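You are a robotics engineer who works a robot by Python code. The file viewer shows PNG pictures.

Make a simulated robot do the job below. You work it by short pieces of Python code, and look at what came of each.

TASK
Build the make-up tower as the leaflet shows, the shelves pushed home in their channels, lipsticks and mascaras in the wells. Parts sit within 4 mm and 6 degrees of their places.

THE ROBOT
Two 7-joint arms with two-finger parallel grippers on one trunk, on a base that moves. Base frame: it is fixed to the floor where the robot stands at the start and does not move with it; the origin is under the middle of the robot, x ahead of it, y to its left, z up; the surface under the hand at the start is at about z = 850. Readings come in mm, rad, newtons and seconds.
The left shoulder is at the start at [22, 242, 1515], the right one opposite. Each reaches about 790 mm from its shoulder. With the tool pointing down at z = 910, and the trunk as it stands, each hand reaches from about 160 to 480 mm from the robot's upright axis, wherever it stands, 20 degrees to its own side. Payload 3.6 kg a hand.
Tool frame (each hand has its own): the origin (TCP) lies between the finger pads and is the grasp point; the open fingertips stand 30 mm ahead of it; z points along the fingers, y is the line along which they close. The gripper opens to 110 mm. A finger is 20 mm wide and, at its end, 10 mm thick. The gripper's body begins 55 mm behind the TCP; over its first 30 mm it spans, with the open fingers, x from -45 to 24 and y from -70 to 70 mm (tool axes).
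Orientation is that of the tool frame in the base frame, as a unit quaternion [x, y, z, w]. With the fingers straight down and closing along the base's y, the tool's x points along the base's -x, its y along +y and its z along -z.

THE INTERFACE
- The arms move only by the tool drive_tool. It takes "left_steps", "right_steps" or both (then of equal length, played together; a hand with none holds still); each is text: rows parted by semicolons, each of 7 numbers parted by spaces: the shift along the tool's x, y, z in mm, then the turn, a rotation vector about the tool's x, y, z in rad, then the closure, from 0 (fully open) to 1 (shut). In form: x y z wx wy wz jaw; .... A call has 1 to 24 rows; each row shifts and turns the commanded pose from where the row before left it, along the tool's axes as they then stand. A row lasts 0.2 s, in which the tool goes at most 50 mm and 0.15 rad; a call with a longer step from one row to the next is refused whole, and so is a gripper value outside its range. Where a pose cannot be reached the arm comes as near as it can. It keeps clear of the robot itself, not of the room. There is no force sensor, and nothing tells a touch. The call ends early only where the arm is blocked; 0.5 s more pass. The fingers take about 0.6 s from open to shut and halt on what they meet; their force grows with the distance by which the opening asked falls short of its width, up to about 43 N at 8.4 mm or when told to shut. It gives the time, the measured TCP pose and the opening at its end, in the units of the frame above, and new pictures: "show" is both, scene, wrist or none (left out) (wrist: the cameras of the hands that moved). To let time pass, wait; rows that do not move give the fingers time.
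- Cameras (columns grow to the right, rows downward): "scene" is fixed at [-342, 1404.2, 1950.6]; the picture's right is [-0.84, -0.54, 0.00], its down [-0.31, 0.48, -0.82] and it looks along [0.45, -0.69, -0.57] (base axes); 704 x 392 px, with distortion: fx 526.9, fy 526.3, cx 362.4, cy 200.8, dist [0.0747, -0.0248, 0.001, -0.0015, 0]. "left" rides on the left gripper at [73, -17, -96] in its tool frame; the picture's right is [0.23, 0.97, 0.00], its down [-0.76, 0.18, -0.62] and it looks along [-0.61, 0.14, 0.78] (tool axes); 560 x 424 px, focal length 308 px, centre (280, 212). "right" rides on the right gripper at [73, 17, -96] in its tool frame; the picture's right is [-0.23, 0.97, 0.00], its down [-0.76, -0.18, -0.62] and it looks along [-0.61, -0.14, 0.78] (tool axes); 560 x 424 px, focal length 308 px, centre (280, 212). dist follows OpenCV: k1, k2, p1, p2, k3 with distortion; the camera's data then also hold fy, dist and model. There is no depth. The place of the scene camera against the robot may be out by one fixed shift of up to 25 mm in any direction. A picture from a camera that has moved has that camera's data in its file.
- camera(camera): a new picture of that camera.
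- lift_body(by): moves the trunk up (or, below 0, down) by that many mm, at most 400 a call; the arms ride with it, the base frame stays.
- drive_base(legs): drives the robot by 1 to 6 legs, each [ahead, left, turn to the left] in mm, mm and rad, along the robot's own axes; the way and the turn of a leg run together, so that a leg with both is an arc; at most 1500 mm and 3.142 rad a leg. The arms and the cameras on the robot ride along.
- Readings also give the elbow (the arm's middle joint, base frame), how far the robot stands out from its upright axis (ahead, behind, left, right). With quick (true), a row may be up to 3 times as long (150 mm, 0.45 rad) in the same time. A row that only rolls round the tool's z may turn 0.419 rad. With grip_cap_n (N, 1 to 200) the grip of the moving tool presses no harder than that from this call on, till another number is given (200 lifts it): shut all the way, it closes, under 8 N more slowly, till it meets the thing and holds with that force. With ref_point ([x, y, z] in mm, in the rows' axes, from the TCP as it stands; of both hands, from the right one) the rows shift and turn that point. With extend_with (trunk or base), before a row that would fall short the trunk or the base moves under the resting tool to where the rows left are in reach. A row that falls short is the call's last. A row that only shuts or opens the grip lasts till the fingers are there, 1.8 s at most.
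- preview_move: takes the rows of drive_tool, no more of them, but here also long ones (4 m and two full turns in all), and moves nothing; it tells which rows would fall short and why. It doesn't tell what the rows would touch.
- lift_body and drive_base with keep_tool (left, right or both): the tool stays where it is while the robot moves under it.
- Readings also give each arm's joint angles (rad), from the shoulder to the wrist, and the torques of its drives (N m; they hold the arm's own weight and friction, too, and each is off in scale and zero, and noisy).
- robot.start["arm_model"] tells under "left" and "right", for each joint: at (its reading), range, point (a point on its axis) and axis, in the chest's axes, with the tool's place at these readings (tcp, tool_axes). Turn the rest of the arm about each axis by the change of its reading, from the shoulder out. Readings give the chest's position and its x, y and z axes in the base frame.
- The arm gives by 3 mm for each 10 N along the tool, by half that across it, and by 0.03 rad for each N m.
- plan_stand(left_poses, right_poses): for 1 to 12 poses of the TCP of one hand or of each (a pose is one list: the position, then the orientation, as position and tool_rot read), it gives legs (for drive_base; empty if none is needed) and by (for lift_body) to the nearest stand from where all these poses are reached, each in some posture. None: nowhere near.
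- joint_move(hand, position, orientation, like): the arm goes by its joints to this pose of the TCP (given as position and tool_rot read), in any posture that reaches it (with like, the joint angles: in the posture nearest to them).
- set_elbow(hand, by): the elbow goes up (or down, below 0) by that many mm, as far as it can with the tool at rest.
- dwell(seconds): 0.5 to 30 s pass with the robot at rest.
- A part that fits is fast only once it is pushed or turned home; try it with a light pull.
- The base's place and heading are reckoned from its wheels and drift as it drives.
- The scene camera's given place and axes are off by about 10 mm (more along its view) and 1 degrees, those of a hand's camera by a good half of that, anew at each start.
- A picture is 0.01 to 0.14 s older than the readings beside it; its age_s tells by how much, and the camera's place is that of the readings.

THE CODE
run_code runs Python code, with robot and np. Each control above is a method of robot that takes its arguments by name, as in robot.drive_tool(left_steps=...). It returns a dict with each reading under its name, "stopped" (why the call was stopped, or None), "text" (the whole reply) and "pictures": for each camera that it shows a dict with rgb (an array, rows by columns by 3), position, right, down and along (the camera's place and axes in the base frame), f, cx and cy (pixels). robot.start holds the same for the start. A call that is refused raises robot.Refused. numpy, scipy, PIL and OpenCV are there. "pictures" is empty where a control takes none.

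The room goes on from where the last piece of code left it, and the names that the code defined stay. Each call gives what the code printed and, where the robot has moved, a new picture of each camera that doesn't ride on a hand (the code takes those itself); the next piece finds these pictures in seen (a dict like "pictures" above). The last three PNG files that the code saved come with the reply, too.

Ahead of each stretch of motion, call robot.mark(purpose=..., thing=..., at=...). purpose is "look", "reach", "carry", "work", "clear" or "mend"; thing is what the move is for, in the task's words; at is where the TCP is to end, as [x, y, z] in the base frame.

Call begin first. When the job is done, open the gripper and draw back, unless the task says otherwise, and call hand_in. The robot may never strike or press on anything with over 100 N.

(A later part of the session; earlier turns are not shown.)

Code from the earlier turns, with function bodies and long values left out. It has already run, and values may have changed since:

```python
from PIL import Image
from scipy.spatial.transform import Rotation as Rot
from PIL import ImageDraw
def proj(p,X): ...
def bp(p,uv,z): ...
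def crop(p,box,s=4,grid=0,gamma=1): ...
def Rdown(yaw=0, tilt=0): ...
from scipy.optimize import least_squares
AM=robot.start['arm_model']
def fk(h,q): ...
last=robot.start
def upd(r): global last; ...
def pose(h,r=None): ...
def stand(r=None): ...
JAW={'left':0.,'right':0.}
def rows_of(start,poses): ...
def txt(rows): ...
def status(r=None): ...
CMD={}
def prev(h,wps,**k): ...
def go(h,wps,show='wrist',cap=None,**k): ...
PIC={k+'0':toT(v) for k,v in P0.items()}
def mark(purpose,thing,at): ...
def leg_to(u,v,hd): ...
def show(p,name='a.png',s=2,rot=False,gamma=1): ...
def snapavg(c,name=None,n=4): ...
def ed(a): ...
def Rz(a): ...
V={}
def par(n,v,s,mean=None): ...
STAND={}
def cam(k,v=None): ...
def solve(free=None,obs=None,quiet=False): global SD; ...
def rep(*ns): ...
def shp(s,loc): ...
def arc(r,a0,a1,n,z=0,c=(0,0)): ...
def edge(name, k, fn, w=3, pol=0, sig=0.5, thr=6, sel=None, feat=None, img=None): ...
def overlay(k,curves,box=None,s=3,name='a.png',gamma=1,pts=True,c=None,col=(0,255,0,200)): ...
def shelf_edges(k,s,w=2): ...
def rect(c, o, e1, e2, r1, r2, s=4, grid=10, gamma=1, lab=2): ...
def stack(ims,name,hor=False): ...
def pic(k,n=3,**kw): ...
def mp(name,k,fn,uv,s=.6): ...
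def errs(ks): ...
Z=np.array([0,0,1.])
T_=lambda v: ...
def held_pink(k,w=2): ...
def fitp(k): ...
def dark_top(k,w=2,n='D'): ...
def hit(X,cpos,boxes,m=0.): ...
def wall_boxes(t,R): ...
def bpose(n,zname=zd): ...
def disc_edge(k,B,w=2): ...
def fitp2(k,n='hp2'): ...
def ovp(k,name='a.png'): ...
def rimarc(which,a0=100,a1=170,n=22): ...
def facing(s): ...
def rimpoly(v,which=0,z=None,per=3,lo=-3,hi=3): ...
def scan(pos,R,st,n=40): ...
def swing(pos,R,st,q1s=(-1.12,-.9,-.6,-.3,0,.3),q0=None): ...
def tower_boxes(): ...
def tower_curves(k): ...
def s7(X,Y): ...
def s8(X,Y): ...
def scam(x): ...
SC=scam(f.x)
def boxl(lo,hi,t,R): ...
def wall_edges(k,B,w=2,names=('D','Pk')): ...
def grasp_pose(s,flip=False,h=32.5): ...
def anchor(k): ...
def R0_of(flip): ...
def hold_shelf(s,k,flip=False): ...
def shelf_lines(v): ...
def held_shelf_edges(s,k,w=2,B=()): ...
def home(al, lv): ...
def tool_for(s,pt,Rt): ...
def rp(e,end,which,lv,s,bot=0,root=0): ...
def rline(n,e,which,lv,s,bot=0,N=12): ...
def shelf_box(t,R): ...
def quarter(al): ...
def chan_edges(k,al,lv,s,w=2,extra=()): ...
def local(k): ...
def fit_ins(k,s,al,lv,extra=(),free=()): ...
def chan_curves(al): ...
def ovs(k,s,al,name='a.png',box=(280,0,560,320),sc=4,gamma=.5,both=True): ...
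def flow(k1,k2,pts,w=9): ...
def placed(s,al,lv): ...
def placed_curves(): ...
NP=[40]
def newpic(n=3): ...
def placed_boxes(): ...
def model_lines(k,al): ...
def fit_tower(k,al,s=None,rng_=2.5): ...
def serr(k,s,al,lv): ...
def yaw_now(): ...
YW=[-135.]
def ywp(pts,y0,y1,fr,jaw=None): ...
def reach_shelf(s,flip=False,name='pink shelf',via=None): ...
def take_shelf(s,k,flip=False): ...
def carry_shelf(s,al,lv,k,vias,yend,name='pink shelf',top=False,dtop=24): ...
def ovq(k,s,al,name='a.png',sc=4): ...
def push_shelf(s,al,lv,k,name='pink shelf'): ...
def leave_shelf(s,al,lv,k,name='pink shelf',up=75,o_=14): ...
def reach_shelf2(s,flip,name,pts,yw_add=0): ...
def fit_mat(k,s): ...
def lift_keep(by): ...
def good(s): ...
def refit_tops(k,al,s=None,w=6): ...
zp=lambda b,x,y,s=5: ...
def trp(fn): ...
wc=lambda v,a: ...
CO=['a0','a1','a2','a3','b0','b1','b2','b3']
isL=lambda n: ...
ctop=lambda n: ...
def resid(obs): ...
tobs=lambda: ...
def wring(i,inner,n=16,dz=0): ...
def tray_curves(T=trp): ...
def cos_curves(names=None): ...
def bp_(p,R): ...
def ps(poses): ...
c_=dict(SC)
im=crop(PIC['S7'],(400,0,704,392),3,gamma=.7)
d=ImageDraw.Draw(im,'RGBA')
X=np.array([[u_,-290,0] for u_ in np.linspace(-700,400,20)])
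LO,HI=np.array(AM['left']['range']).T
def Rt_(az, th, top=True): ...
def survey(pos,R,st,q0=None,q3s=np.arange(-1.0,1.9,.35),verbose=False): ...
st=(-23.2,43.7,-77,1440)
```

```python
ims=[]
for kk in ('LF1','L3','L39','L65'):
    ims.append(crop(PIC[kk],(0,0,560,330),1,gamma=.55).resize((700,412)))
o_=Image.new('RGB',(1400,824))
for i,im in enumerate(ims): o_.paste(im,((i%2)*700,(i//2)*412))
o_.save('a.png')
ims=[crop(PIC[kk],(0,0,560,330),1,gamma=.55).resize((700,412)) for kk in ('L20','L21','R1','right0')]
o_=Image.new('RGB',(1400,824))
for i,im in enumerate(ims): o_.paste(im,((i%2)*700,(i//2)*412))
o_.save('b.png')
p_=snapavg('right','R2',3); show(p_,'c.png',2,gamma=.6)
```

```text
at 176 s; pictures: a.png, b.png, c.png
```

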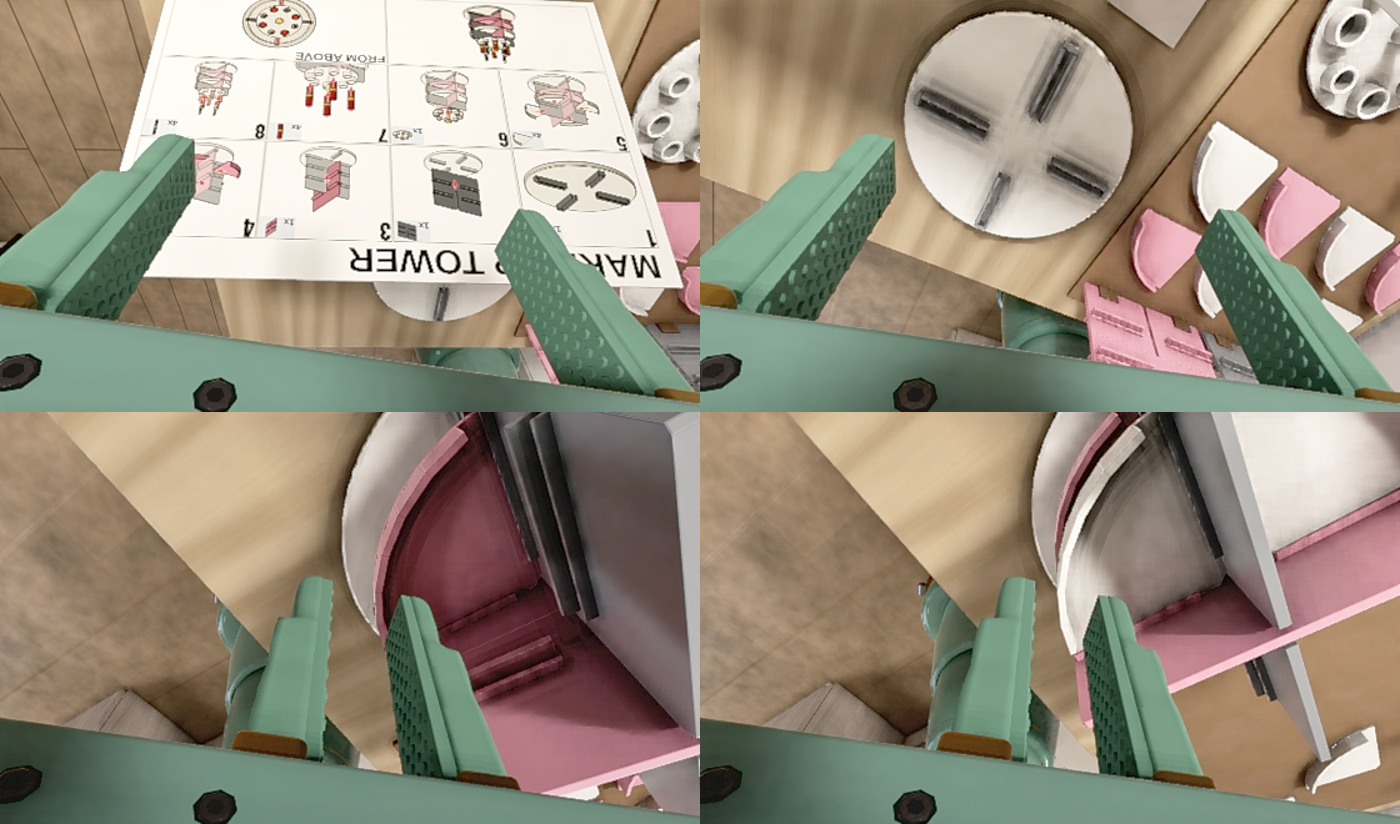

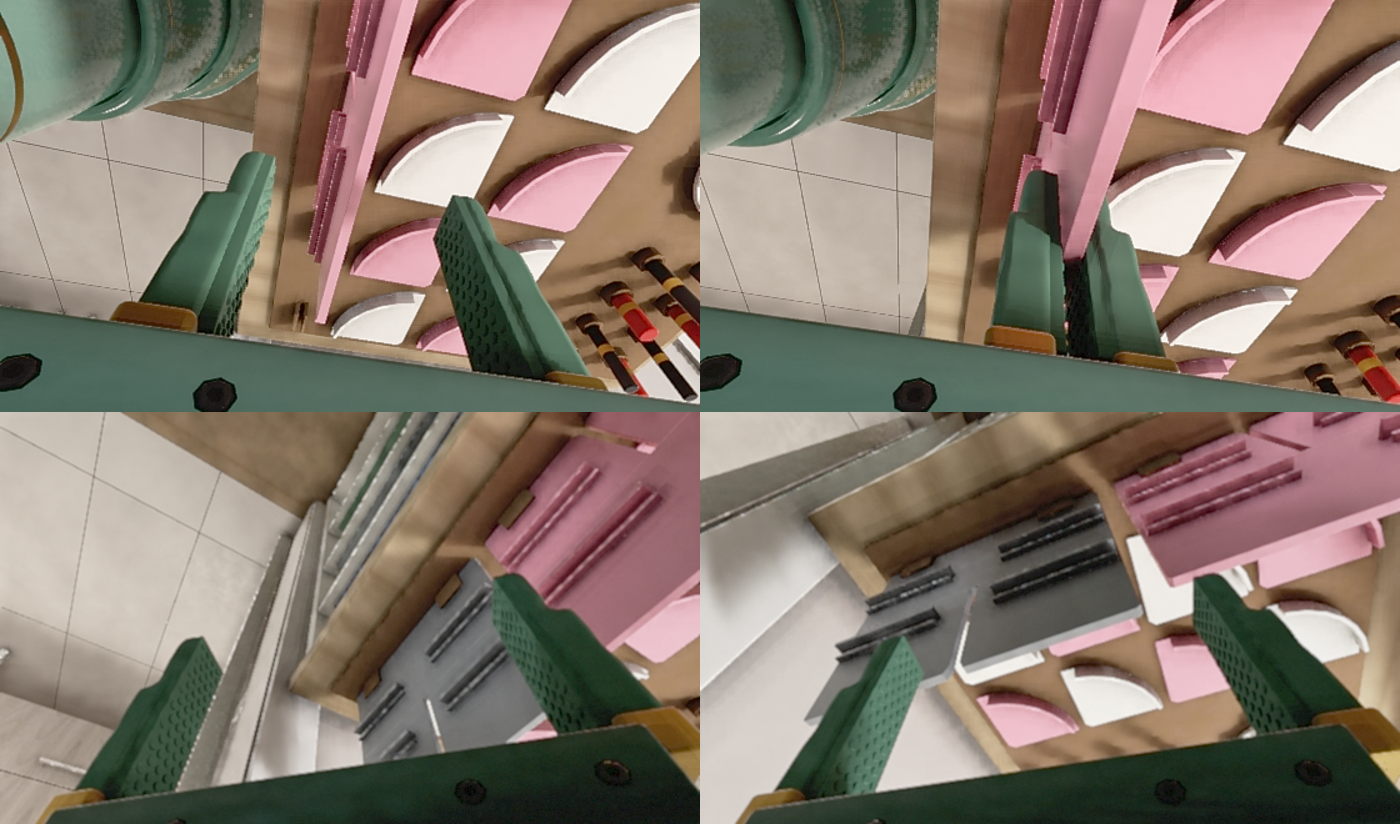

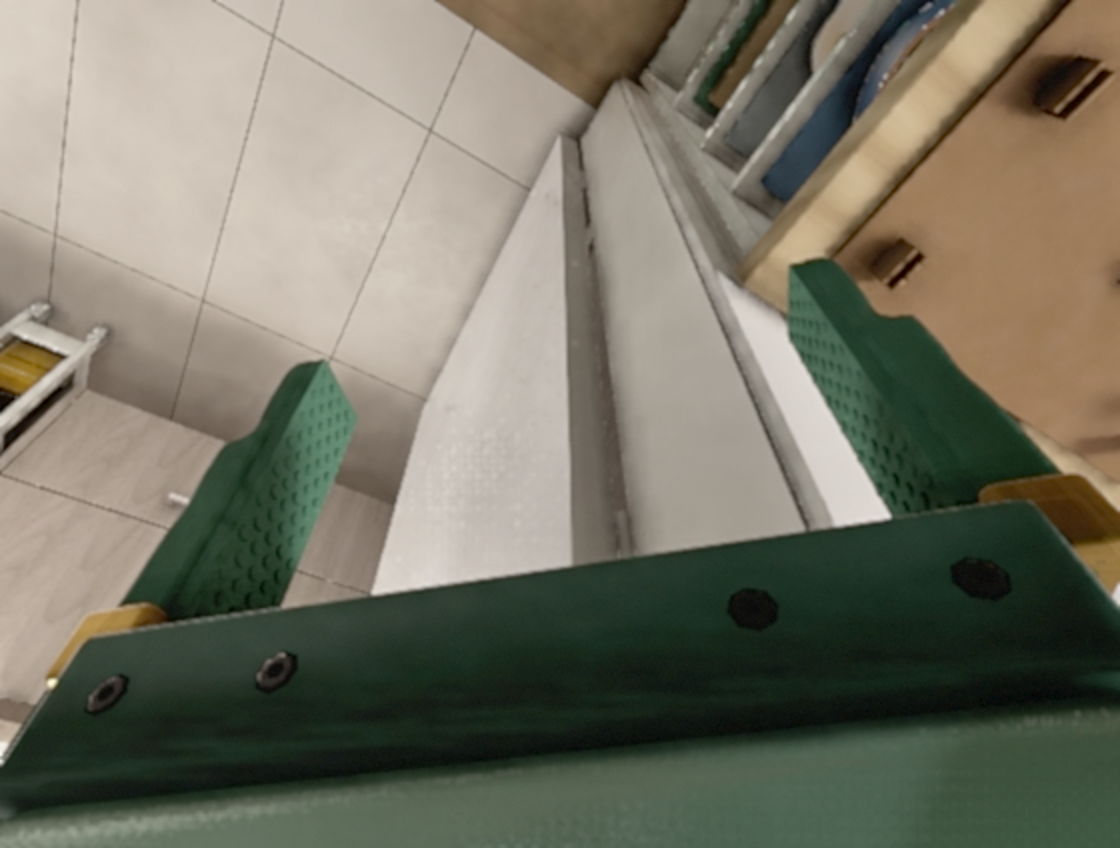

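```python
c_=dict(SC); c_['rgb']=PIC['S7']['rgb']; s_=np.array(stand()[:2])
for z_ in (50,120,200):
    a=bp(c_,(426,378),z_); b=bp(cam('L65'),(176,140),z_); print(z_,a.round(),b.round(),np.linalg.norm(a[:2]-s_).round(),np.degrees(np.arctan2(*(a[:2]-s_)[::-1])).round(),np.linalg.norm(b[:2]-s_).round(),np.degrees(np.arctan2(*(b[:2]-s_)[::-1])).round())
p_=PIC['R2']
for nm,uv in [('jamb a',(310,39)),('jamb b',(290,68)),('door a',(281,68)),('door b',(213,200)),('cab foot',(323,36))]: print(nm,bp(p_,uv,0).round())
print('table corner',bp(p_,(372,142),852).round(),bp(p_,(490,0),852).round())
ims=[]
for c2 in (c_,cam('L65'),cam('L70'),cam('L20')):
    ims.append(rect(c2,(0,0,150),(0,-1,0),(1,0,0),(-450,450),(-400,400),s=.75,grid=100,gamma=.55,lab=1))
o_=Image.new('RGB',(1350,1200))
for i,im in enumerate(ims): o_.paste(im,((i%2)*675,(i//2)*600))
o_.save('a.png')
```

```text
50 [255.  28.  50.] [-247.  237.   50.] 279.0 -3.0 296.0 139.0
120 [242.  81. 120.] [-208.  252.  120.] 268.0 8.0 278.0 132.0
200 [227. 141. 200.] [-163.  268.  200.] 268.0 21.0 264.0 122.0
jamb a [ 183. -293.    0.]
jamb b [ 171. -414.    0.]
door a [ 141. -431.    0.]
door b [  155. -1152.     0.]
cab foot [ 219. -261.    0.]
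table corner [ 205. -277.  852.] [206. -75. 852.]
at 176 s; pictures: a.png
```

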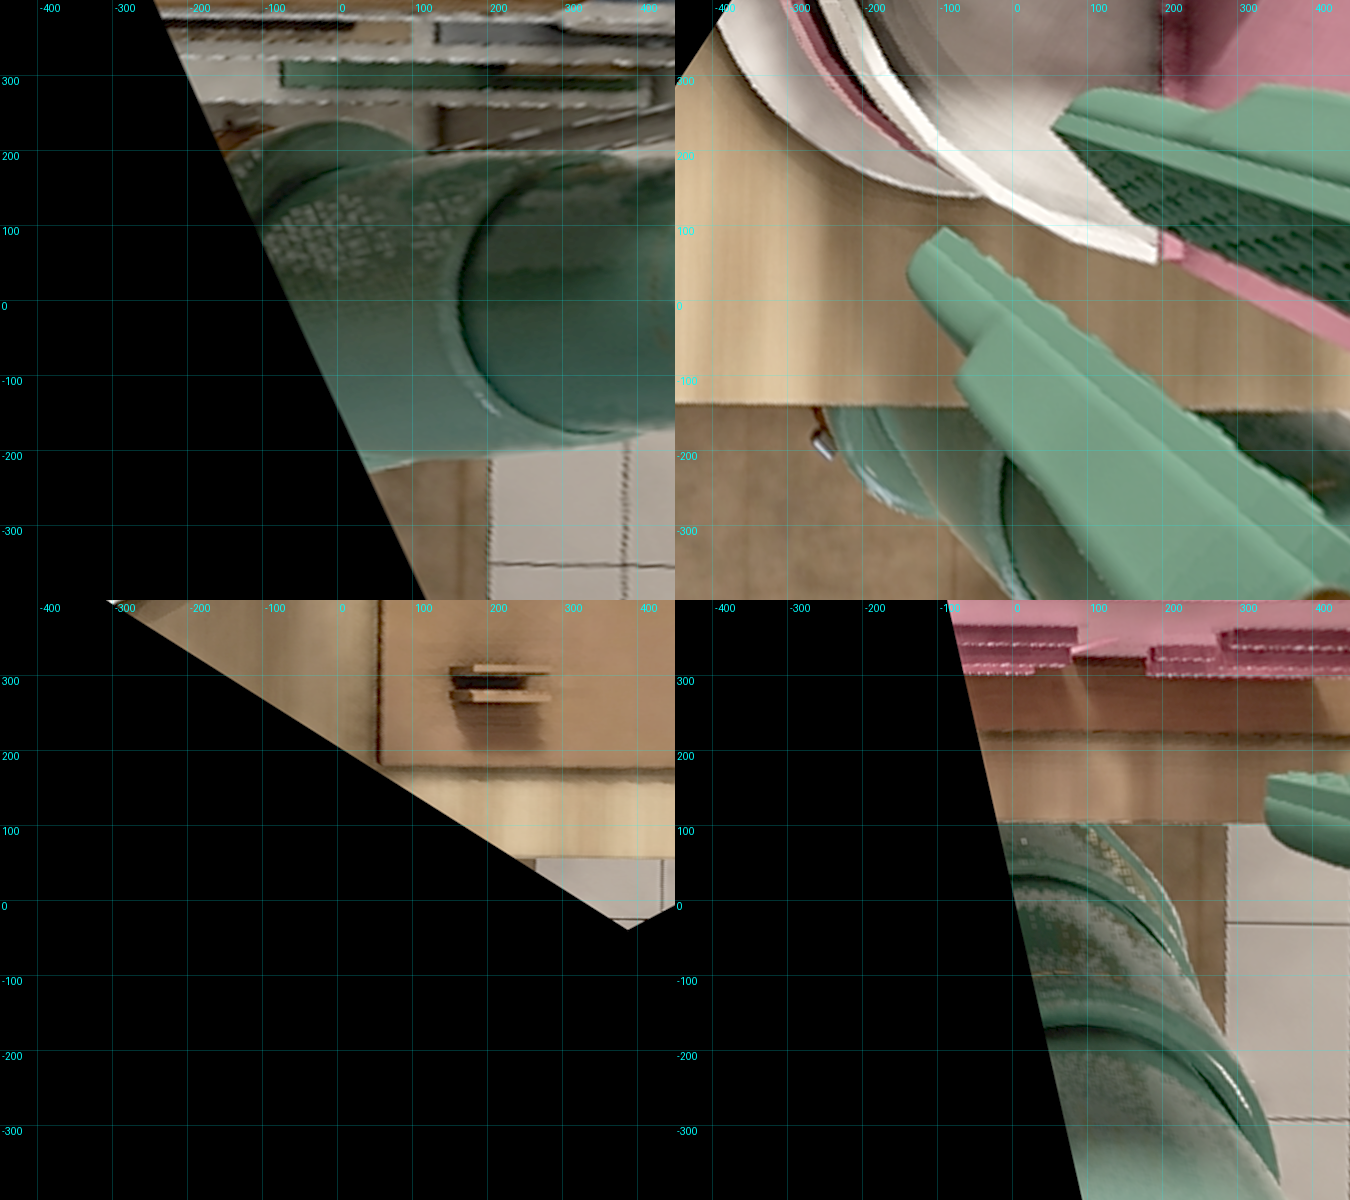

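```python
q3s=np.arange(0.,2.51,.3)
for st in [(-35,-100,-60,1380),(-35,-130,-58,1400)]:
    sh=np.array(st[:2])+Rz(np.radians(st[2]))[:2,:2]@[20,242]; print('stand',st,'shoulder',sh.round(),{n_:int(np.linalg.norm(V[n_]-sh)) for n_ in CO})
    print('tray',survey((675.5,92.5,925),Rt_(0,0,False),st,q3s=q3s))
    print('tray@',survey((430,341,1135),Rt_(0,0,False),st,q3s=q3s))
    for th in (0,10,20): print('b3',th,survey((711,-192,926),Rt_(-20,th,False),st,q3s=q3s))
    for th in (0,15):
      for P_ in [(400,296,1230),(460,386,1230),(380,362,1125)]:
        print('well',th,P_,survey(P_,Rt_(20,th,False),st,q3s=q3s))
```

```text
stand (-35, -100, -60, 1380) shoulder [185.   4.] {'a0': 456, 'a1': 461, 'a2': 474, 'a3': 492, 'b0': 529, 'b1': 537, 'b2': 547, 'b3': 561}
tray 9 ok; best 0.87 q [ 0.51  0.55  1.5   0.9   0.09 -1.8   0.15] elb [ 409.  -11. 1163.]
tray@ 2 ok; best 0.72 q [ 1.47  1.14  1.8   1.79 -0.96 -1.74 -1.35] elb [ 492.   61. 1363.]
b3 0 none
b3 10 9 ok; best 0.53 q [ 1.06  0.34  1.8   0.56 -0.96 -1.16 -0.03] elb [ 421. -143. 1237.]
b3 20 9 ok; best 0.84 q [ 0.46  0.52  0.3   0.87  0.62 -1.36  0.55] elb [ 396.  -40. 1154.]
well 0 (400, 296, 1230) 2 ok; best 0.48 q [2.11 0.94 1.2  2.04 0.84 1.63 1.04] elb [ 483.   24. 1472.]
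well 0 (460, 386, 1230) 3 ok; best 0.72 q [ 1.48  1.27  1.5   1.53 -0.8  -2.14 -0.66] elb [ 482.  101. 1377.]
well 0 (380, 362, 1125) 2 ok; best 0.47 q [1.07 1.19 2.1  1.83 1.15 1.9  0.86] elb [ 480.   90. 1324.]
well 15 (400, 296, 1230) 1 ok; best 0.31 q [1.48 1.04 1.5  2.2  0.98 2.23 0.55] elb [ 496.   31. 1371.]
well 15 (460, 386, 1230) 2 ok; best 0.78 q [1.52 1.24 1.5  1.74 1.12 2.08 0.89] elb [ 485.   91. 1378.]
well 15 (380, 362, 1125) 2 ok; best 0.20 q [-0.95  0.01  1.8   1.98  1.77 -2.14  0.79] elb [  83.  243. 1205.]
stand (-35, -130, -58, 1400) shoulder [181. -19.] {'a0': 458, 'a1': 461, 'a2': 471, 'a3': 487, 'b0': 532, 'b1': 537, 'b2': 545, 'b3': 557}
tray 9 ok; best 0.68 q [ 0.67  0.63  1.8   0.72 -0.38 -1.54 -0.08] elb [ 431.  -28. 1212.]
tray@ 1 ok; best 0.47 q [ 0.96  1.08  2.1   1.68 -0.64 -1.99 -1.16] elb [ 473.   55. 1317.]
b3 0 none
b3 10 9 ok; best 0.39 q [ 1.01  0.4   1.8   0.43 -0.97 -1.11 -0.01] elb [ 427. -136. 1247.]
b3 20 9 ok; best 0.77 q [ 0.52  0.4   0.6   0.8   0.37 -1.3   0.32] elb [ 381.  -84. 1169.]
well 0 (400, 296, 1230) 3 ok; best 0.56 q [ 2.26  0.96  1.2   1.96 -1.43 -1.46 -1.16] elb [ 471.   29. 1508.]
well 0 (460, 386, 1230) 4 ok; best 0.87 q [1.58 1.3  1.5  1.43 0.92 2.   1.12] elb [ 471.   97. 1403.]
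well 0 (380, 362, 1125) 0 ok; best -0.10 q [-0.88  0.23  1.8   1.71  2.96  2.62  1.99] elb [ 141.  232. 1216.]
well 15 (400, 296, 1230) 1 ok; best 0.36 q [1.07 1.03 1.8  2.12 0.97 2.5  0.44] elb [ 481.   33. 1329.]
well 15 (460, 386, 1230) 2 ok; best 0.71 q [1.15 1.25 1.8  1.64 1.21 2.16 0.91] elb [ 472.   90. 1365.]
well 15 (380, 362, 1125) 4 ok; best 0.26 q [-0.89  0.07  1.8   1.86  1.69 -2.12  0.67] elb [  94.  216. 1211.]
at 176 s; pictures: none, as the robot has not moved
```

```python
def emul(st,seq,verbose=True):
    s0=stand(); A=Rz(np.radians(s0[2]-st[2])); ps_=[]
    for p,R in seq: ps_.append((A@(np.array(p,float)-[st[0],st[1],st[3]])+[s0[0],s0[1],s0[3]],A@R,JAW['left']))
    rows=rows_of(pose('left')+(JAW['left'],),ps_)
    r_=robot.preview_move(left_steps=txt(rows))
    if verbose: print(r_['text'])
    return r_
def cycle(n_,well,th,azp,azw,top=False):
    zt=926 if isL(n_) else 950; P_=np.r_[V[n_],zt]; W_2=np.r_[np.array([430.2,341.4])+54*ed(well),zt+198]
    Rp=Rt_(azp,th,top); Rw=Rt_(azw,th,top)
    return [(P_+70*Z,Rp),(P_,Rp),(P_+115*Z,Rp),(W_2+80*Z,Rw),(W_2,Rw),(W_2+60*Z,Rw)]
for st in [(-35,-100,-60,1380),(-35,-100,-60,1420),(-30,-40,-62,1380)]:
  for th in (15,25):
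    print(st,th)
    for azw in (0,40):
        r_=emul(st,[((560,50,1050),Rt_(0,th,False))]+cycle('b3',112.5,th,-20,azw)+cycle('a1',202.5,th,-10,azw)+cycle('b2',247.5,th,-15,azw))
print(r_.keys())
```

```text
(-35, -100, -60, 1380) 15
Traceback (most recent call last):
  File "code122", line 16, in <module>
    r_=emul(st,[((560,50,1050),Rt_(0,th,False))]+cycle('b3',112.5,th,-20,azw)+cycle('a1',202.5,th,-10,azw)+cycle('b2',247.5,th,-15,azw))
  File "code122", line 5, in emul
    r_=robot.preview_move(left_steps=txt(rows))
Refused: row 17 goes too far
at 176 s; pictures: scene
```

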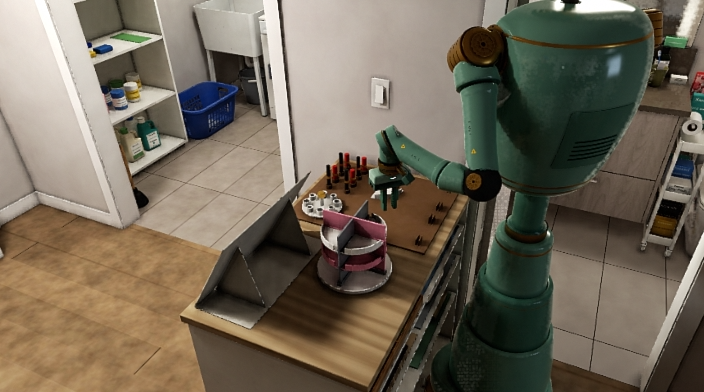

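```python
for st in [(-35,-100,-60,1380),(-35,-100,-60,1420),(-30,-40,-62,1380)]:
  for th in (15,25):
    for azw in (0,40):
        print(st,th,azw,end=' ')
        r_=emul(st,[((560,50,1050),Rt_(0,th,False))]+cycle('b3',112.5,th,-20,azw)+cycle('b2',247.5,th,-15,azw))
print(r_.keys())
```

```text
(-35, -100, -60, 1380) 15 0 every row is in reach
(-35, -100, -60, 1380) 15 40 every row is in reach
(-35, -100, -60, 1380) 25 0 every row is in reach
(-35, -100, -60, 1380) 25 40 every row is in reach
(-35, -100, -60, 1420) 15 0 every row is in reach
(-35, -100, -60, 1420) 15 40 every row is in reach
(-35, -100, -60, 1420) 25 0 every row is in reach
(-35, -100, -60, 1420) 25 40 every row is in reach
(-30, -40, -62, 1380) 15 0 every row is in reach
(-30, -40, -62, 1380) 15 40 every row is in reach
(-30, -40, -62, 1380) 25 0 every row is in reach
(-30, -40, -62, 1380) 25 40 left hand would fall short: row 11 (row 11: joint 4 at its end (1 is at the shoulder); short by 127.0 mm and 0.209 rad; another posture of the arm reaches the last pose; with extend_with the robot looks for a place from which the rows are in reach)
dict_keys(['stopped', 'text', 'left hand would fall short', 'pictures'])
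at 176 s; pictures: scene
```

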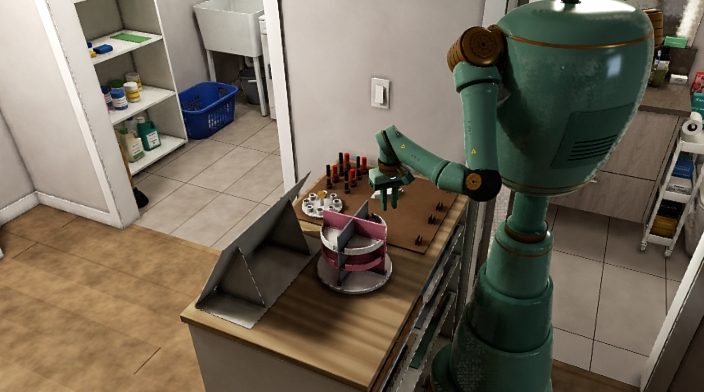

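```python
g,yw=grasp_pose('F2')
for zc in (1380,1400,1420):
    st=(-35,-100,-60,zc); print(st)
    r_=emul(st,[((379,31,1086-1516+zc),Rdown(-58)),(g+60*Z,Rdown(-135)),(g,Rdown(-135)),((480,-20,1000),Rdown(-90)),((500,90,1030),Rdown(-15)),((538,185,1032),Rdown(35)),((497,273,1026),Rdown(45)),((510,258,1090),Rdown(45)),((675,92,1000),Rdown(0)),((675,92,925),Rdown(0)),((640,110,1050),Rdown(0)),((560,180,1140),Rdown(0)),((430,341,1140),Rdown(0)),((430,341,1110),Rdown(0)),((430,341,1170),Rdown(0))])
    for th in (0,8,12):
        print(th,end=' '); r_=emul(st,[((560,50,1050),Rt_(0,th,False))]+cycle('b3',112.5,th,-20,10)+cycle('b2',247.5,th,-15,10))
print(leg_to(-35,-100,-60))
```

```text
(-35, -100, -60, 1380)
every row is in reach
0 left hand would fall short: row 3 (row 3: the arm is stretched; short by 36.0 mm and 0.0 rad; another posture of the arm reaches the last pose; with extend_with the robot looks for a place from which the rows are in reach)
8 every row is in reach
12 every row is in reach
(-35, -100, -60, 1400)
every row is in reach
0 left hand would fall short: row 3, 4 (row 3: the arm is stretched; short by 54.0 mm and 0.0 rad; another posture of the arm reaches the last pose; with extend_with the robot looks for a place from which the rows are in reach)
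8 every row is in reach
12 every row is in reach
(-35, -100, -60, 1420)
every row is in reach
0 left hand would fall short: row 2, 3, 4, 9 (row 2: the arm is stretched; short by 5.0 mm and 0.0 rad; another posture of the arm reaches the last pose; with extend_with the robot looks for a place from which the rows are in reach)
8 left hand would fall short: row 3 (row 3: the arm is stretched; short by 21.0 mm and 0.0 rad; another posture of the arm reaches the last pose; with extend_with the robot looks for a place from which the rows are in reach)
12 every row is in reach
[108.66415932447602, -95.18679222789389, -0.22809923552508535]
at 176 s; pictures: scene
```

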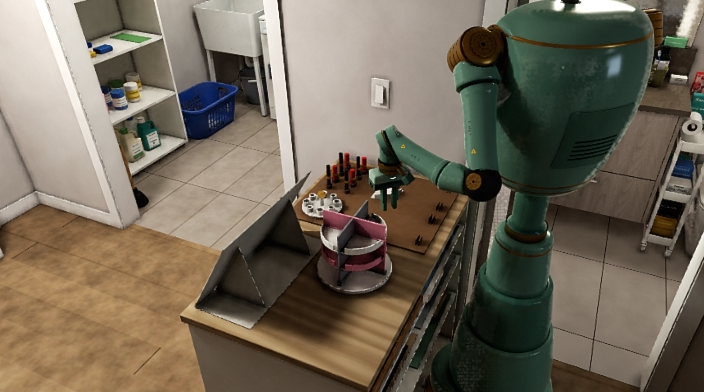

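```python
g,yw=grasp_pose('F2'); mark('reach','white shelf',g)
leg=leg_to(-42,-100,-60); print(leg)
upd(robot.drive_base(legs=[leg])); CMD.clear(); status(); print(last['text'][:300])
```

```text
[104.48795863731783, -100.82348935198036, -0.22809923552508535]
left [ 374.8   31.  1085.9] z [ 0.003 -0.002 -1.   ] y [0.855 0.519 0.002] open 20.3 q [-0.72  0.1   0.67  2.26  1.19 -2.07  0.3 ] elbow [ 132.  189. 1271.]
right [ -59.4 -377.  1180.7] z [-0.001 -0.002 -1.   ] y [ 0.869  0.494 -0.002] open 110.0 q [ 1.21  0.78 -1.82  2.41  1.55 -1.73  2.24] elbow [-298. -533. 1420.]
stand [ -36.  -101.6  -60.3 1516.2] stopped None t 177.2
time_s: 177.2
left_position: [365.9, 86.7, 1085.9]
left_tool_rot: [0.424, 0.906, 0.0, 0.002]
left_opening: 20.3
left_joint angles: [-0.723, 0.099, 0.672, 2.265, 1.192, -2.066, 0.298]
left_joint torques: [-3.48, 3.6, 2.55, 5.57, 0.11, 0.12, -0.11]
left_elbow: [102.0, 206.6, 1271.0]
right_position: [-
at 177 s; pictures: scene
```

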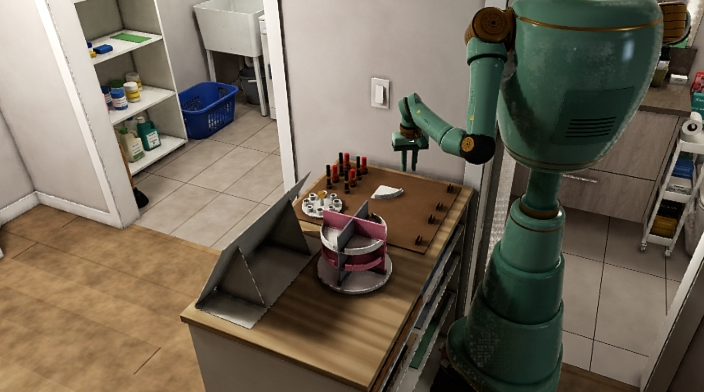

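```python
par('od2',[0,0,0],[8,8,.015])
def newpic(n=3):
    k='L%d'%NP[0]; NP[0]+=1; pic(k,n,od='od2')
    if PIC[k]['cmd'] is None: PIC[k]['cmd']=pose('left')
    return k
k1=newpic(4)
upd(robot.lift_body(by=-106)); CMD.clear(); status(); print(last['chest axes'],last['chest position'])
k2=newpic(4)
for kk,nm in ((k1,'a.png'),(k2,'b.png')):
    overlay(kk,[shp('F2',lambda v,l=l:l)(V) for l in shelf_lines(V)]+cos_curves()+tray_curves(),(0,0,560,340),2,nm,gamma=.7)
```

```text
left [374.8  30.7 980.1] z [ 0.004 -0.001 -1.   ] y [0.855 0.519 0.004] open 20.3 q [-1.05  0.58  0.47  2.27  1.16 -1.57  0.56] elbow [ 235.  269. 1266.]
right [ -59.  -377.6 1074.6] z [ 0.  0. -1.] y [0.869 0.494 0.   ] open 110.0 q [ 1.3   0.76 -1.91  2.43  1.52 -1.68  2.26] elbow [-288. -543. 1329.]
stand [ -35.8 -101.3  -60.2 1409.2] stopped None t 179.1
[[0.619, -0.7851, -0.0211], [0.7853, 0.6191, 0.0], [0.0131, -0.0165, 0.9998]] [-18.5, -110.1, 1409.2]
at 179 s; pictures: scene, a.png, b.png
```

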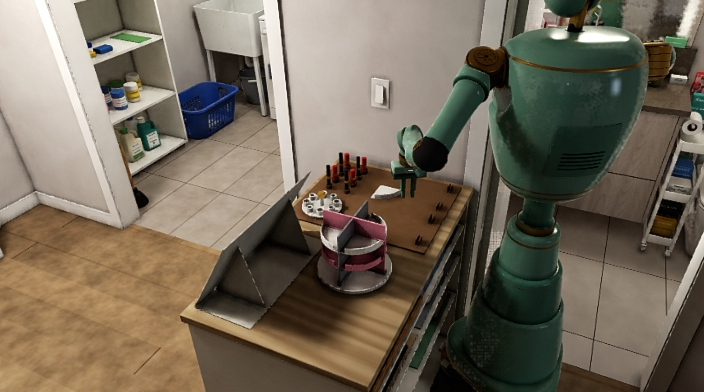

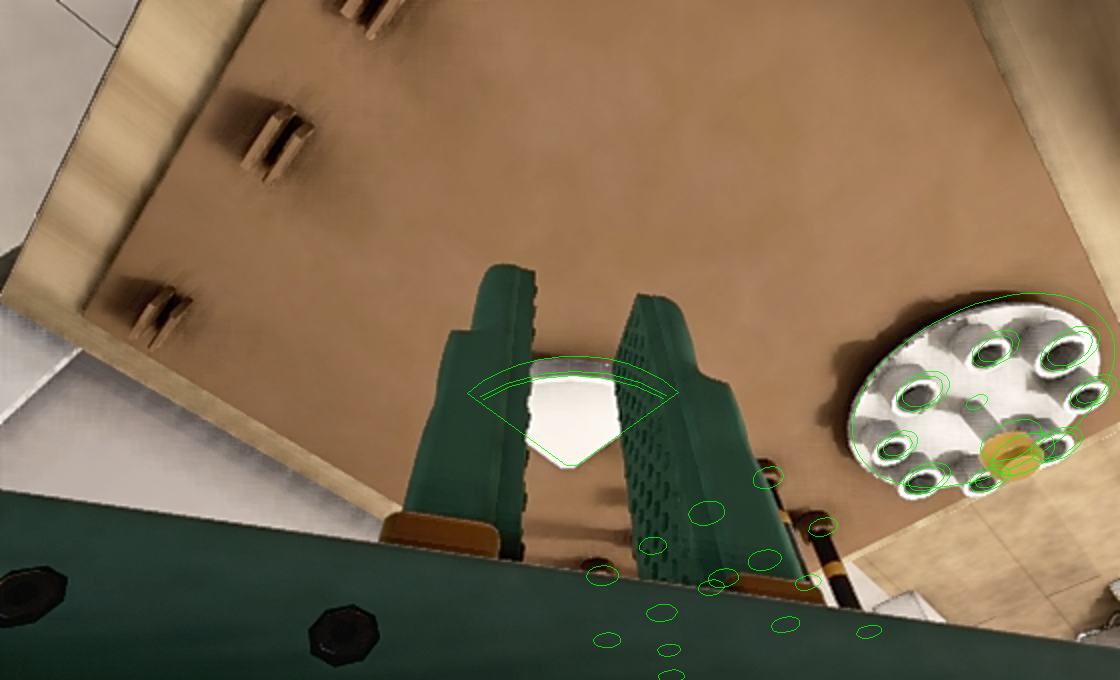

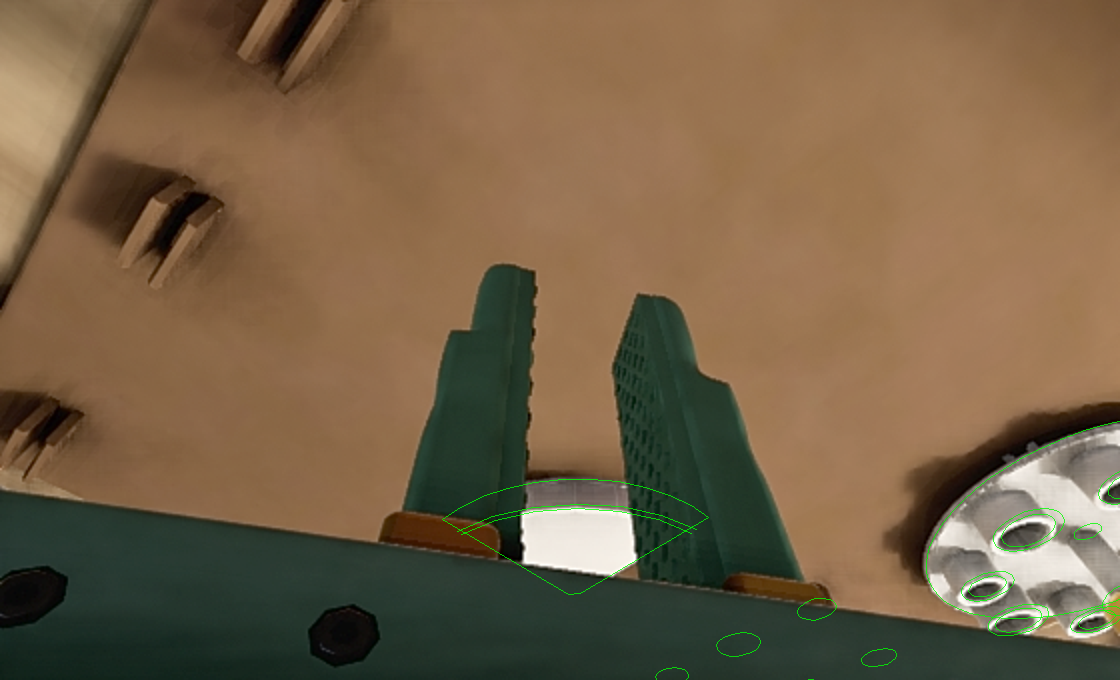

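```python
for a_,xy in {202.5:(917,396),157.5:(991,353),112.5:(1064,353),67.5:(1087,397),247.5:(891,448),292.5:(921,482),337.5:(983,483)}.items(): mp('well%d'%a_,k1,trp(lambda v,a=a_:wc(v,a)),zp((0,0),*xy,2),.7)
for a_,xy in {202.5:(1023,535),247.5:(983,590),292.5:(1016,622),337.5:(1088,623)}.items(): mp('well%d'%a_,k2,trp(lambda v,a=a_:wc(v,a)),zp((0,0),*xy,2),.7)
shelf_edges(k1,'F2',3)
solve(['od2'],local(k1)+local(k2)); rep('od2')
def well_edges(k,T=trp,w=1.5,idx=range(8),sel=None,pre='tr_',sig=.5):
    n=0
    for i in idx:
        for j in (0,1):
            # bright ring: outer edge brightens inward, inner edge brightens outward
            n+=edge(pre+'w%d%d'%(i,j),k,T(wring(i,j,20)),w,pol=0,thr=10,sig=sig,sel=sel)
    return n
V['tk'][0]=72.5; V['tk'][2]=14; V['tk'][4]=8; V['tw'][2:]=[14,11.6,10.3,7.9]
KT=['left0','L1','L2','L4',k1,k2]
for it in range(2):
    for kk in KT:
        well_edges(kk,w=1.2); edge('tr_p',kk,trp(lambda v:arc(v['tk'][0],0,357,100,v['tk'][1])),1.5,thr=15,sig=.6)
    shelf_edges(k1,'F2',2)
    solve(['od2','tray','tw','tk']+['n_'+kk for kk in (k1,k2)],tobs()+[o for o in local(k1) if o.startswith('F2')])
rep('od2','tray','tw','tk','n_'+k1,'n_'+k2)
overlay(k2,tray_curves(),(440,190,560,330),9,'a.png',gamma=.55,col=(0,255,0,110),pts=False)
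overlay(k1,tray_curves(),(410,130,560,260),8,'b.png',gamma=.7,col=(0,255,0,110))
```

```text
iters 5 n 28 rms 1.08 med 0.58
od2 [-0.2777, 3.6208, 0.0] +- [0.284, 1.318, 0.002]
iters 5 n 1708 rms 0.87 med 0.39
iters 4 n 1898 rms 0.67 med 0.35
od2 [-1.1807, -0.9871, 0.0078] +- [0.524, 0.99, 0.002]
tray [675.021, 92.713, 856.0, -0.011, 0.0, -0.0] +- [0.036, 0.034, 0.01, 0.001, 0.0, 0.0]
tw [54.026, 30.351, 13.591, 11.601, 10.014, 8.017] +- [0.03, 0.058, 0.039, 0.041, 0.037, 0.038]
tk [72.314, 12.021, 16.0, 61.443, 12.0, 6.0] +- [0.047, 0.098, 4.0, 0.926, 6.0, 3.0]
n_L71 [0.2159, 0.6051, -0.0796, 0.0012, -0.0008, 0.0004] +- [0.486, 0.483, 0.365, 0.001, 0.001, 0.001]
n_L72 [-0.2226, -0.6106, 0.4041, -0.0001, 0.0001, -0.0003] +- [0.486, 0.484, 0.405, 0.001, 0.001, 0.001]
at 179 s; pictures: a.png, b.png
```

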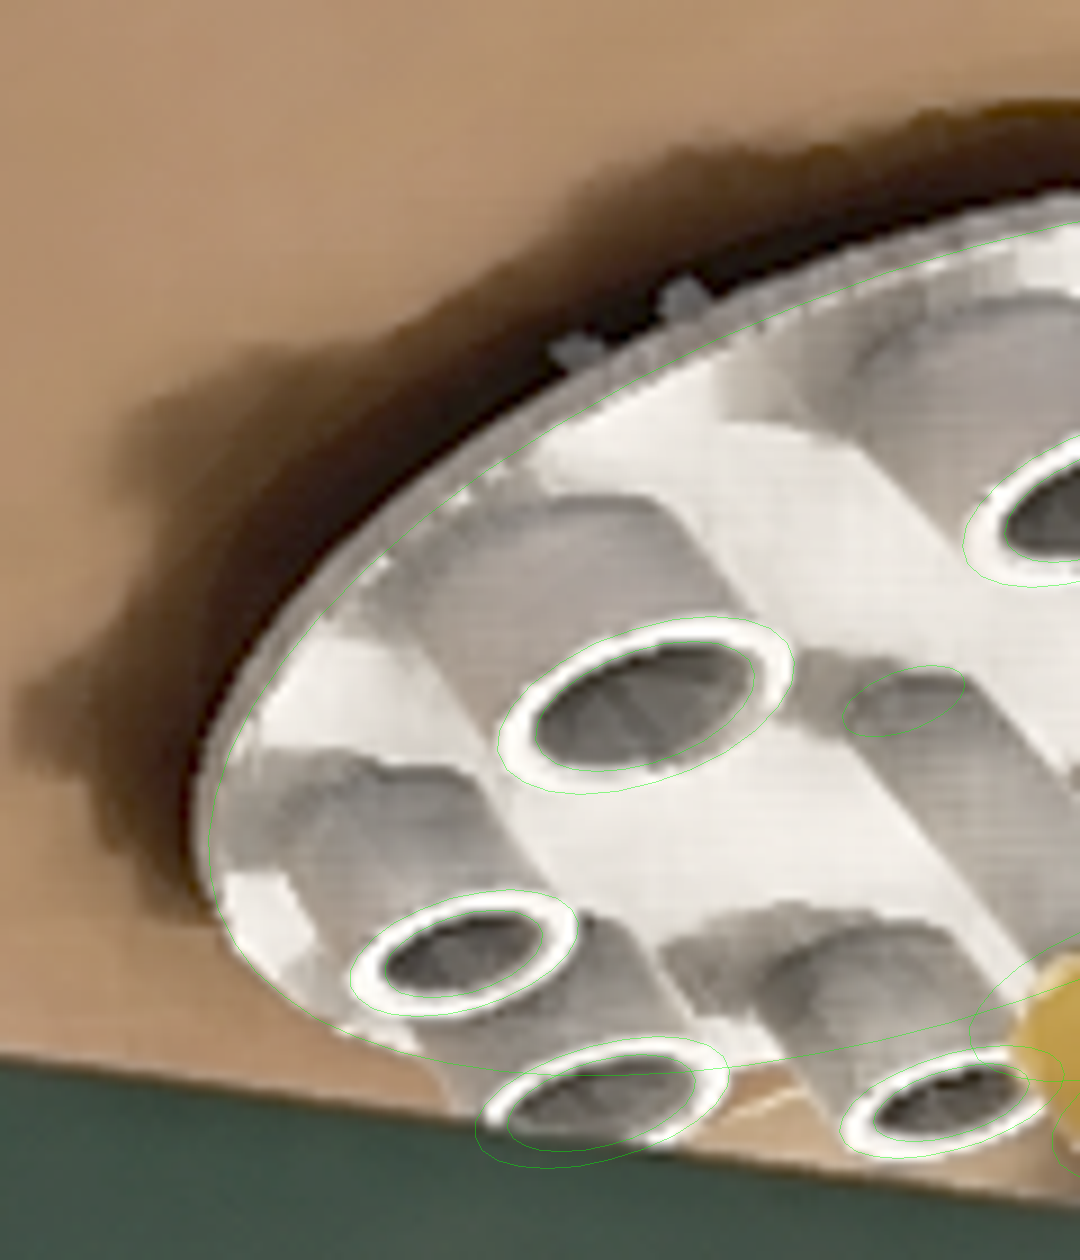

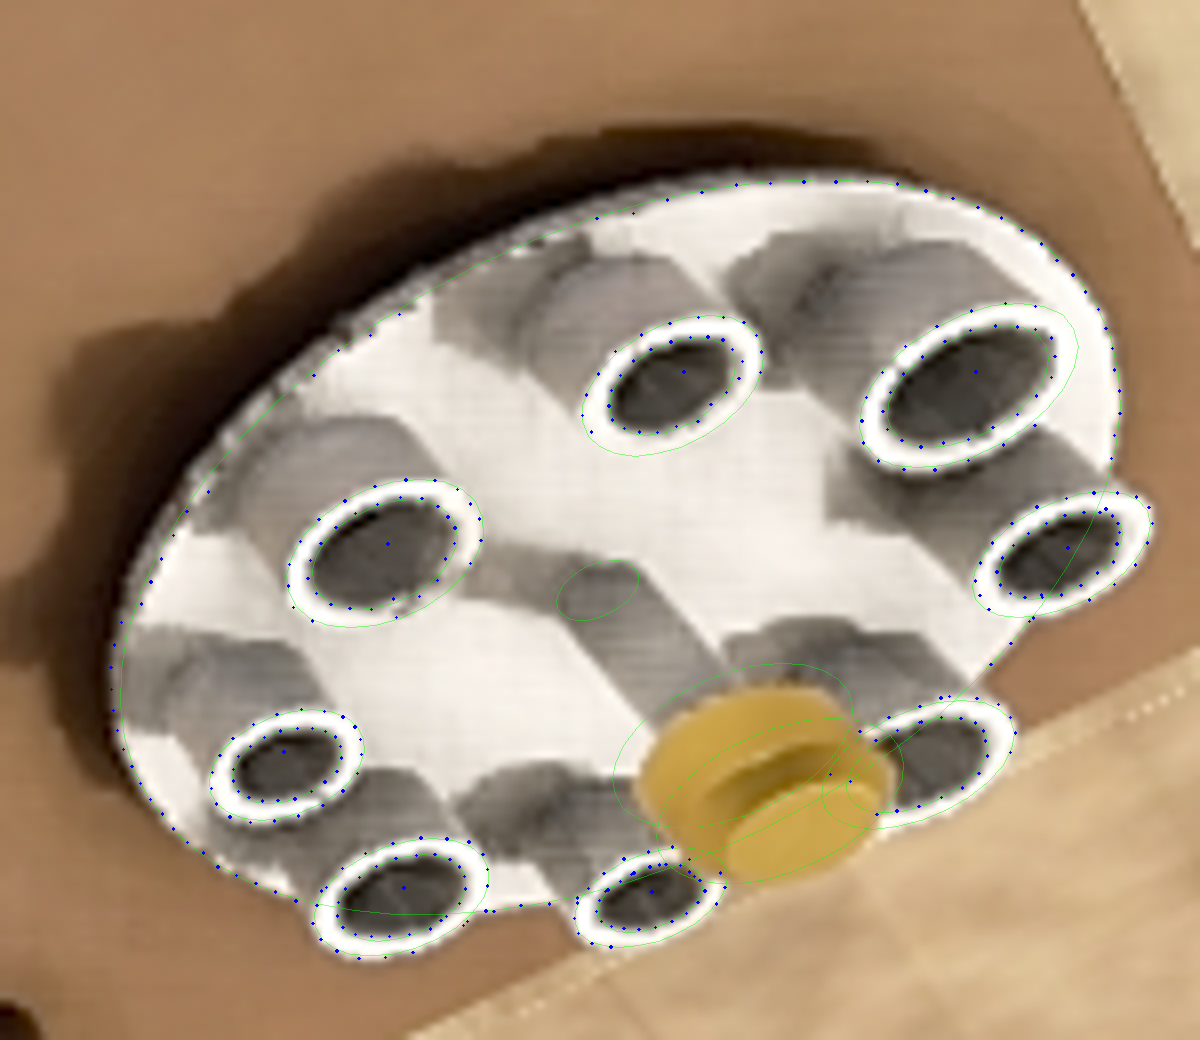

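```python
for xy in ((578,350),(685,295)):
    for z_ in (856,859): print((bp(cam(k2),zp((440,190),*xy,9),z_)-V['tray'][:3]).round(1))
anchor(k2); R_=CMD['left'][1]; YW[0]=np.degrees(np.arctan2(-R_[1,0],-R_[0,0])); print(YW,CMD['left'][0])
k=reach_shelf2('F2',False,'white shelf',[(425,-17,975)])
```

```text
[-64.3  -4.5   0. ]
[-68.4  -4.7   3. ]
[-64.3   6.2   0. ]
[-68.4   5.8   3. ]
[np.float64(-58.35502440541439)] [373.4405686   32.24909155 981.03480503]
13 rows: every row is in reach
left [475.4 -66.9 930.2] z [-0.003 -0.003 -1.   ] y [ 0.696 -0.718  0.   ] open 21.5 q [-0.49  0.88  0.07  1.81  1.27 -1.51 -0.73] elbow [ 360.  176. 1223.]
right [ -59.4 -378.2 1075.1] z [ 0.  0. -1.] y [0.869 0.494 0.   ] open 110.0 q [ 1.29  0.76 -1.91  2.42  1.52 -1.68  2.26] elbow [-290. -541. 1327.]
stand [ -35.8 -101.3  -60.2 1410.7] stopped None t 181.9
L73 [475. -64. 930.] [-0.18  0.89 -0.83] [-1.9  2.9  0.6]
n_L73 [0.0381, 0.301, -0.2755, 0.0, 0.0003, 0.0004] +- [0.128, 0.133, 0.292, 0.001, 0.001, 0.001]
at 182 s; pictures: scene, a.png
```

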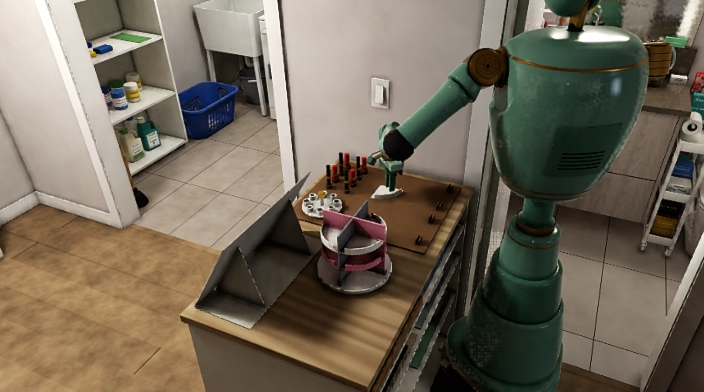

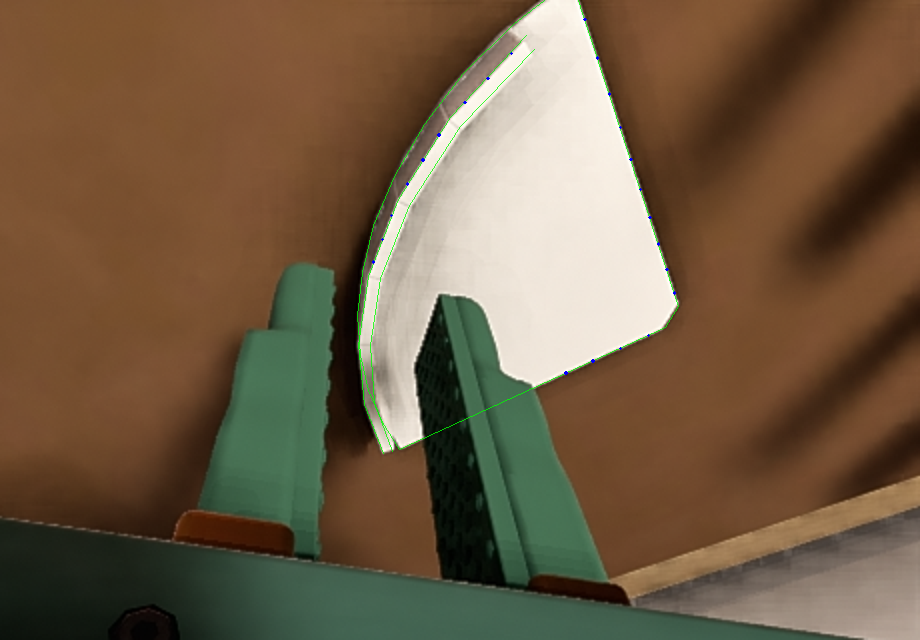

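```python
k=take_shelf('F2',k)
if good('F2'):
    s='F2'; al=315; lv=1
    anchor(k); g=CMD['left'][0]; pt,Rt,out=home(al,lv); tt,RR=tool_for(s,pt,Rt)
    wp=[(g+[0,0,30],None,1,25)]+[(np.array(p_,float),Rdown(y),1) for p_,y in [((478,-15,1005),-95),((500,95,1032),-15),((538,185,1033),35)]]
    wp+=[(tt+50*out+6*Z,RR,1),(tt+24*out+4*Z,RR,1,22),(tt+13*out+3.5*Z,RR,1,8)]
    rr_=prev('left',wp+[(tt-2*out,RR,1)],blend=25)
    if 'every row' in rr_['text']:
        mark('carry','white shelf',tt); go('left',wp,show=None,blend=25); YW[0]=45; status()
        k=newpic(4); print(fit_tower(k,al,s,3.5)); serr(k,s,al,lv); errs([k]); ovq(k,s,al)
```

```text
at [475.5 -68.7 892.2] lag [ 0.3 -4.3  0.3] open 3.1 F None None
hF2 [-0.157, 92.008, 32.44, 0.0, 0.001, 0.002] +- [0.188, 0.281, 0.294, 0.005, 0.005, 0.002]
n_L74 [-0.0, -0.0, -0.0, 0.0, 0.0, -0.0] +- [0.6, 0.6, 0.6, 0.002, 0.002, 0.002]
L74 [475. -64. 892.] [-0.62 -1.67  0.2 ] [ 0.7 -1.3  0.9]
24 rows: every row is in reach
left [ 511.5  260.1 1029.2] z [ 0.004 -0.001 -1.   ] y [-0.693  0.721 -0.004] open 3.2 q [-0.89  0.45  1.22  1.6   1.6  -1.9   1.44] elbow [ 223.  257. 1237.]
right [ -59.3 -377.8 1075.2] z [ 0.  0. -1.] y [0.869 0.494 0.   ] open 110.0 q [ 1.3   0.76 -1.91  2.43  1.52 -1.68  2.26] elbow [-285. -540. 1330.]
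stand [ -35.8 -101.3  -60.2 1409.8] stopped None t 190.5
(64, array([1.5, 1.8, 0.8]))
L75 out 14.54 side 3.71 up 3.64 | roll 3.5 pitch -3.2 yaw -7.8 mrad | n [1.25 1.96 0.13]
L75 [ 507.  264. 1029.] [3.34 1.27 0.28] [ 0.1 -4.8 -7.8]
at 191 s; pictures: scene, b.png, a.png
```

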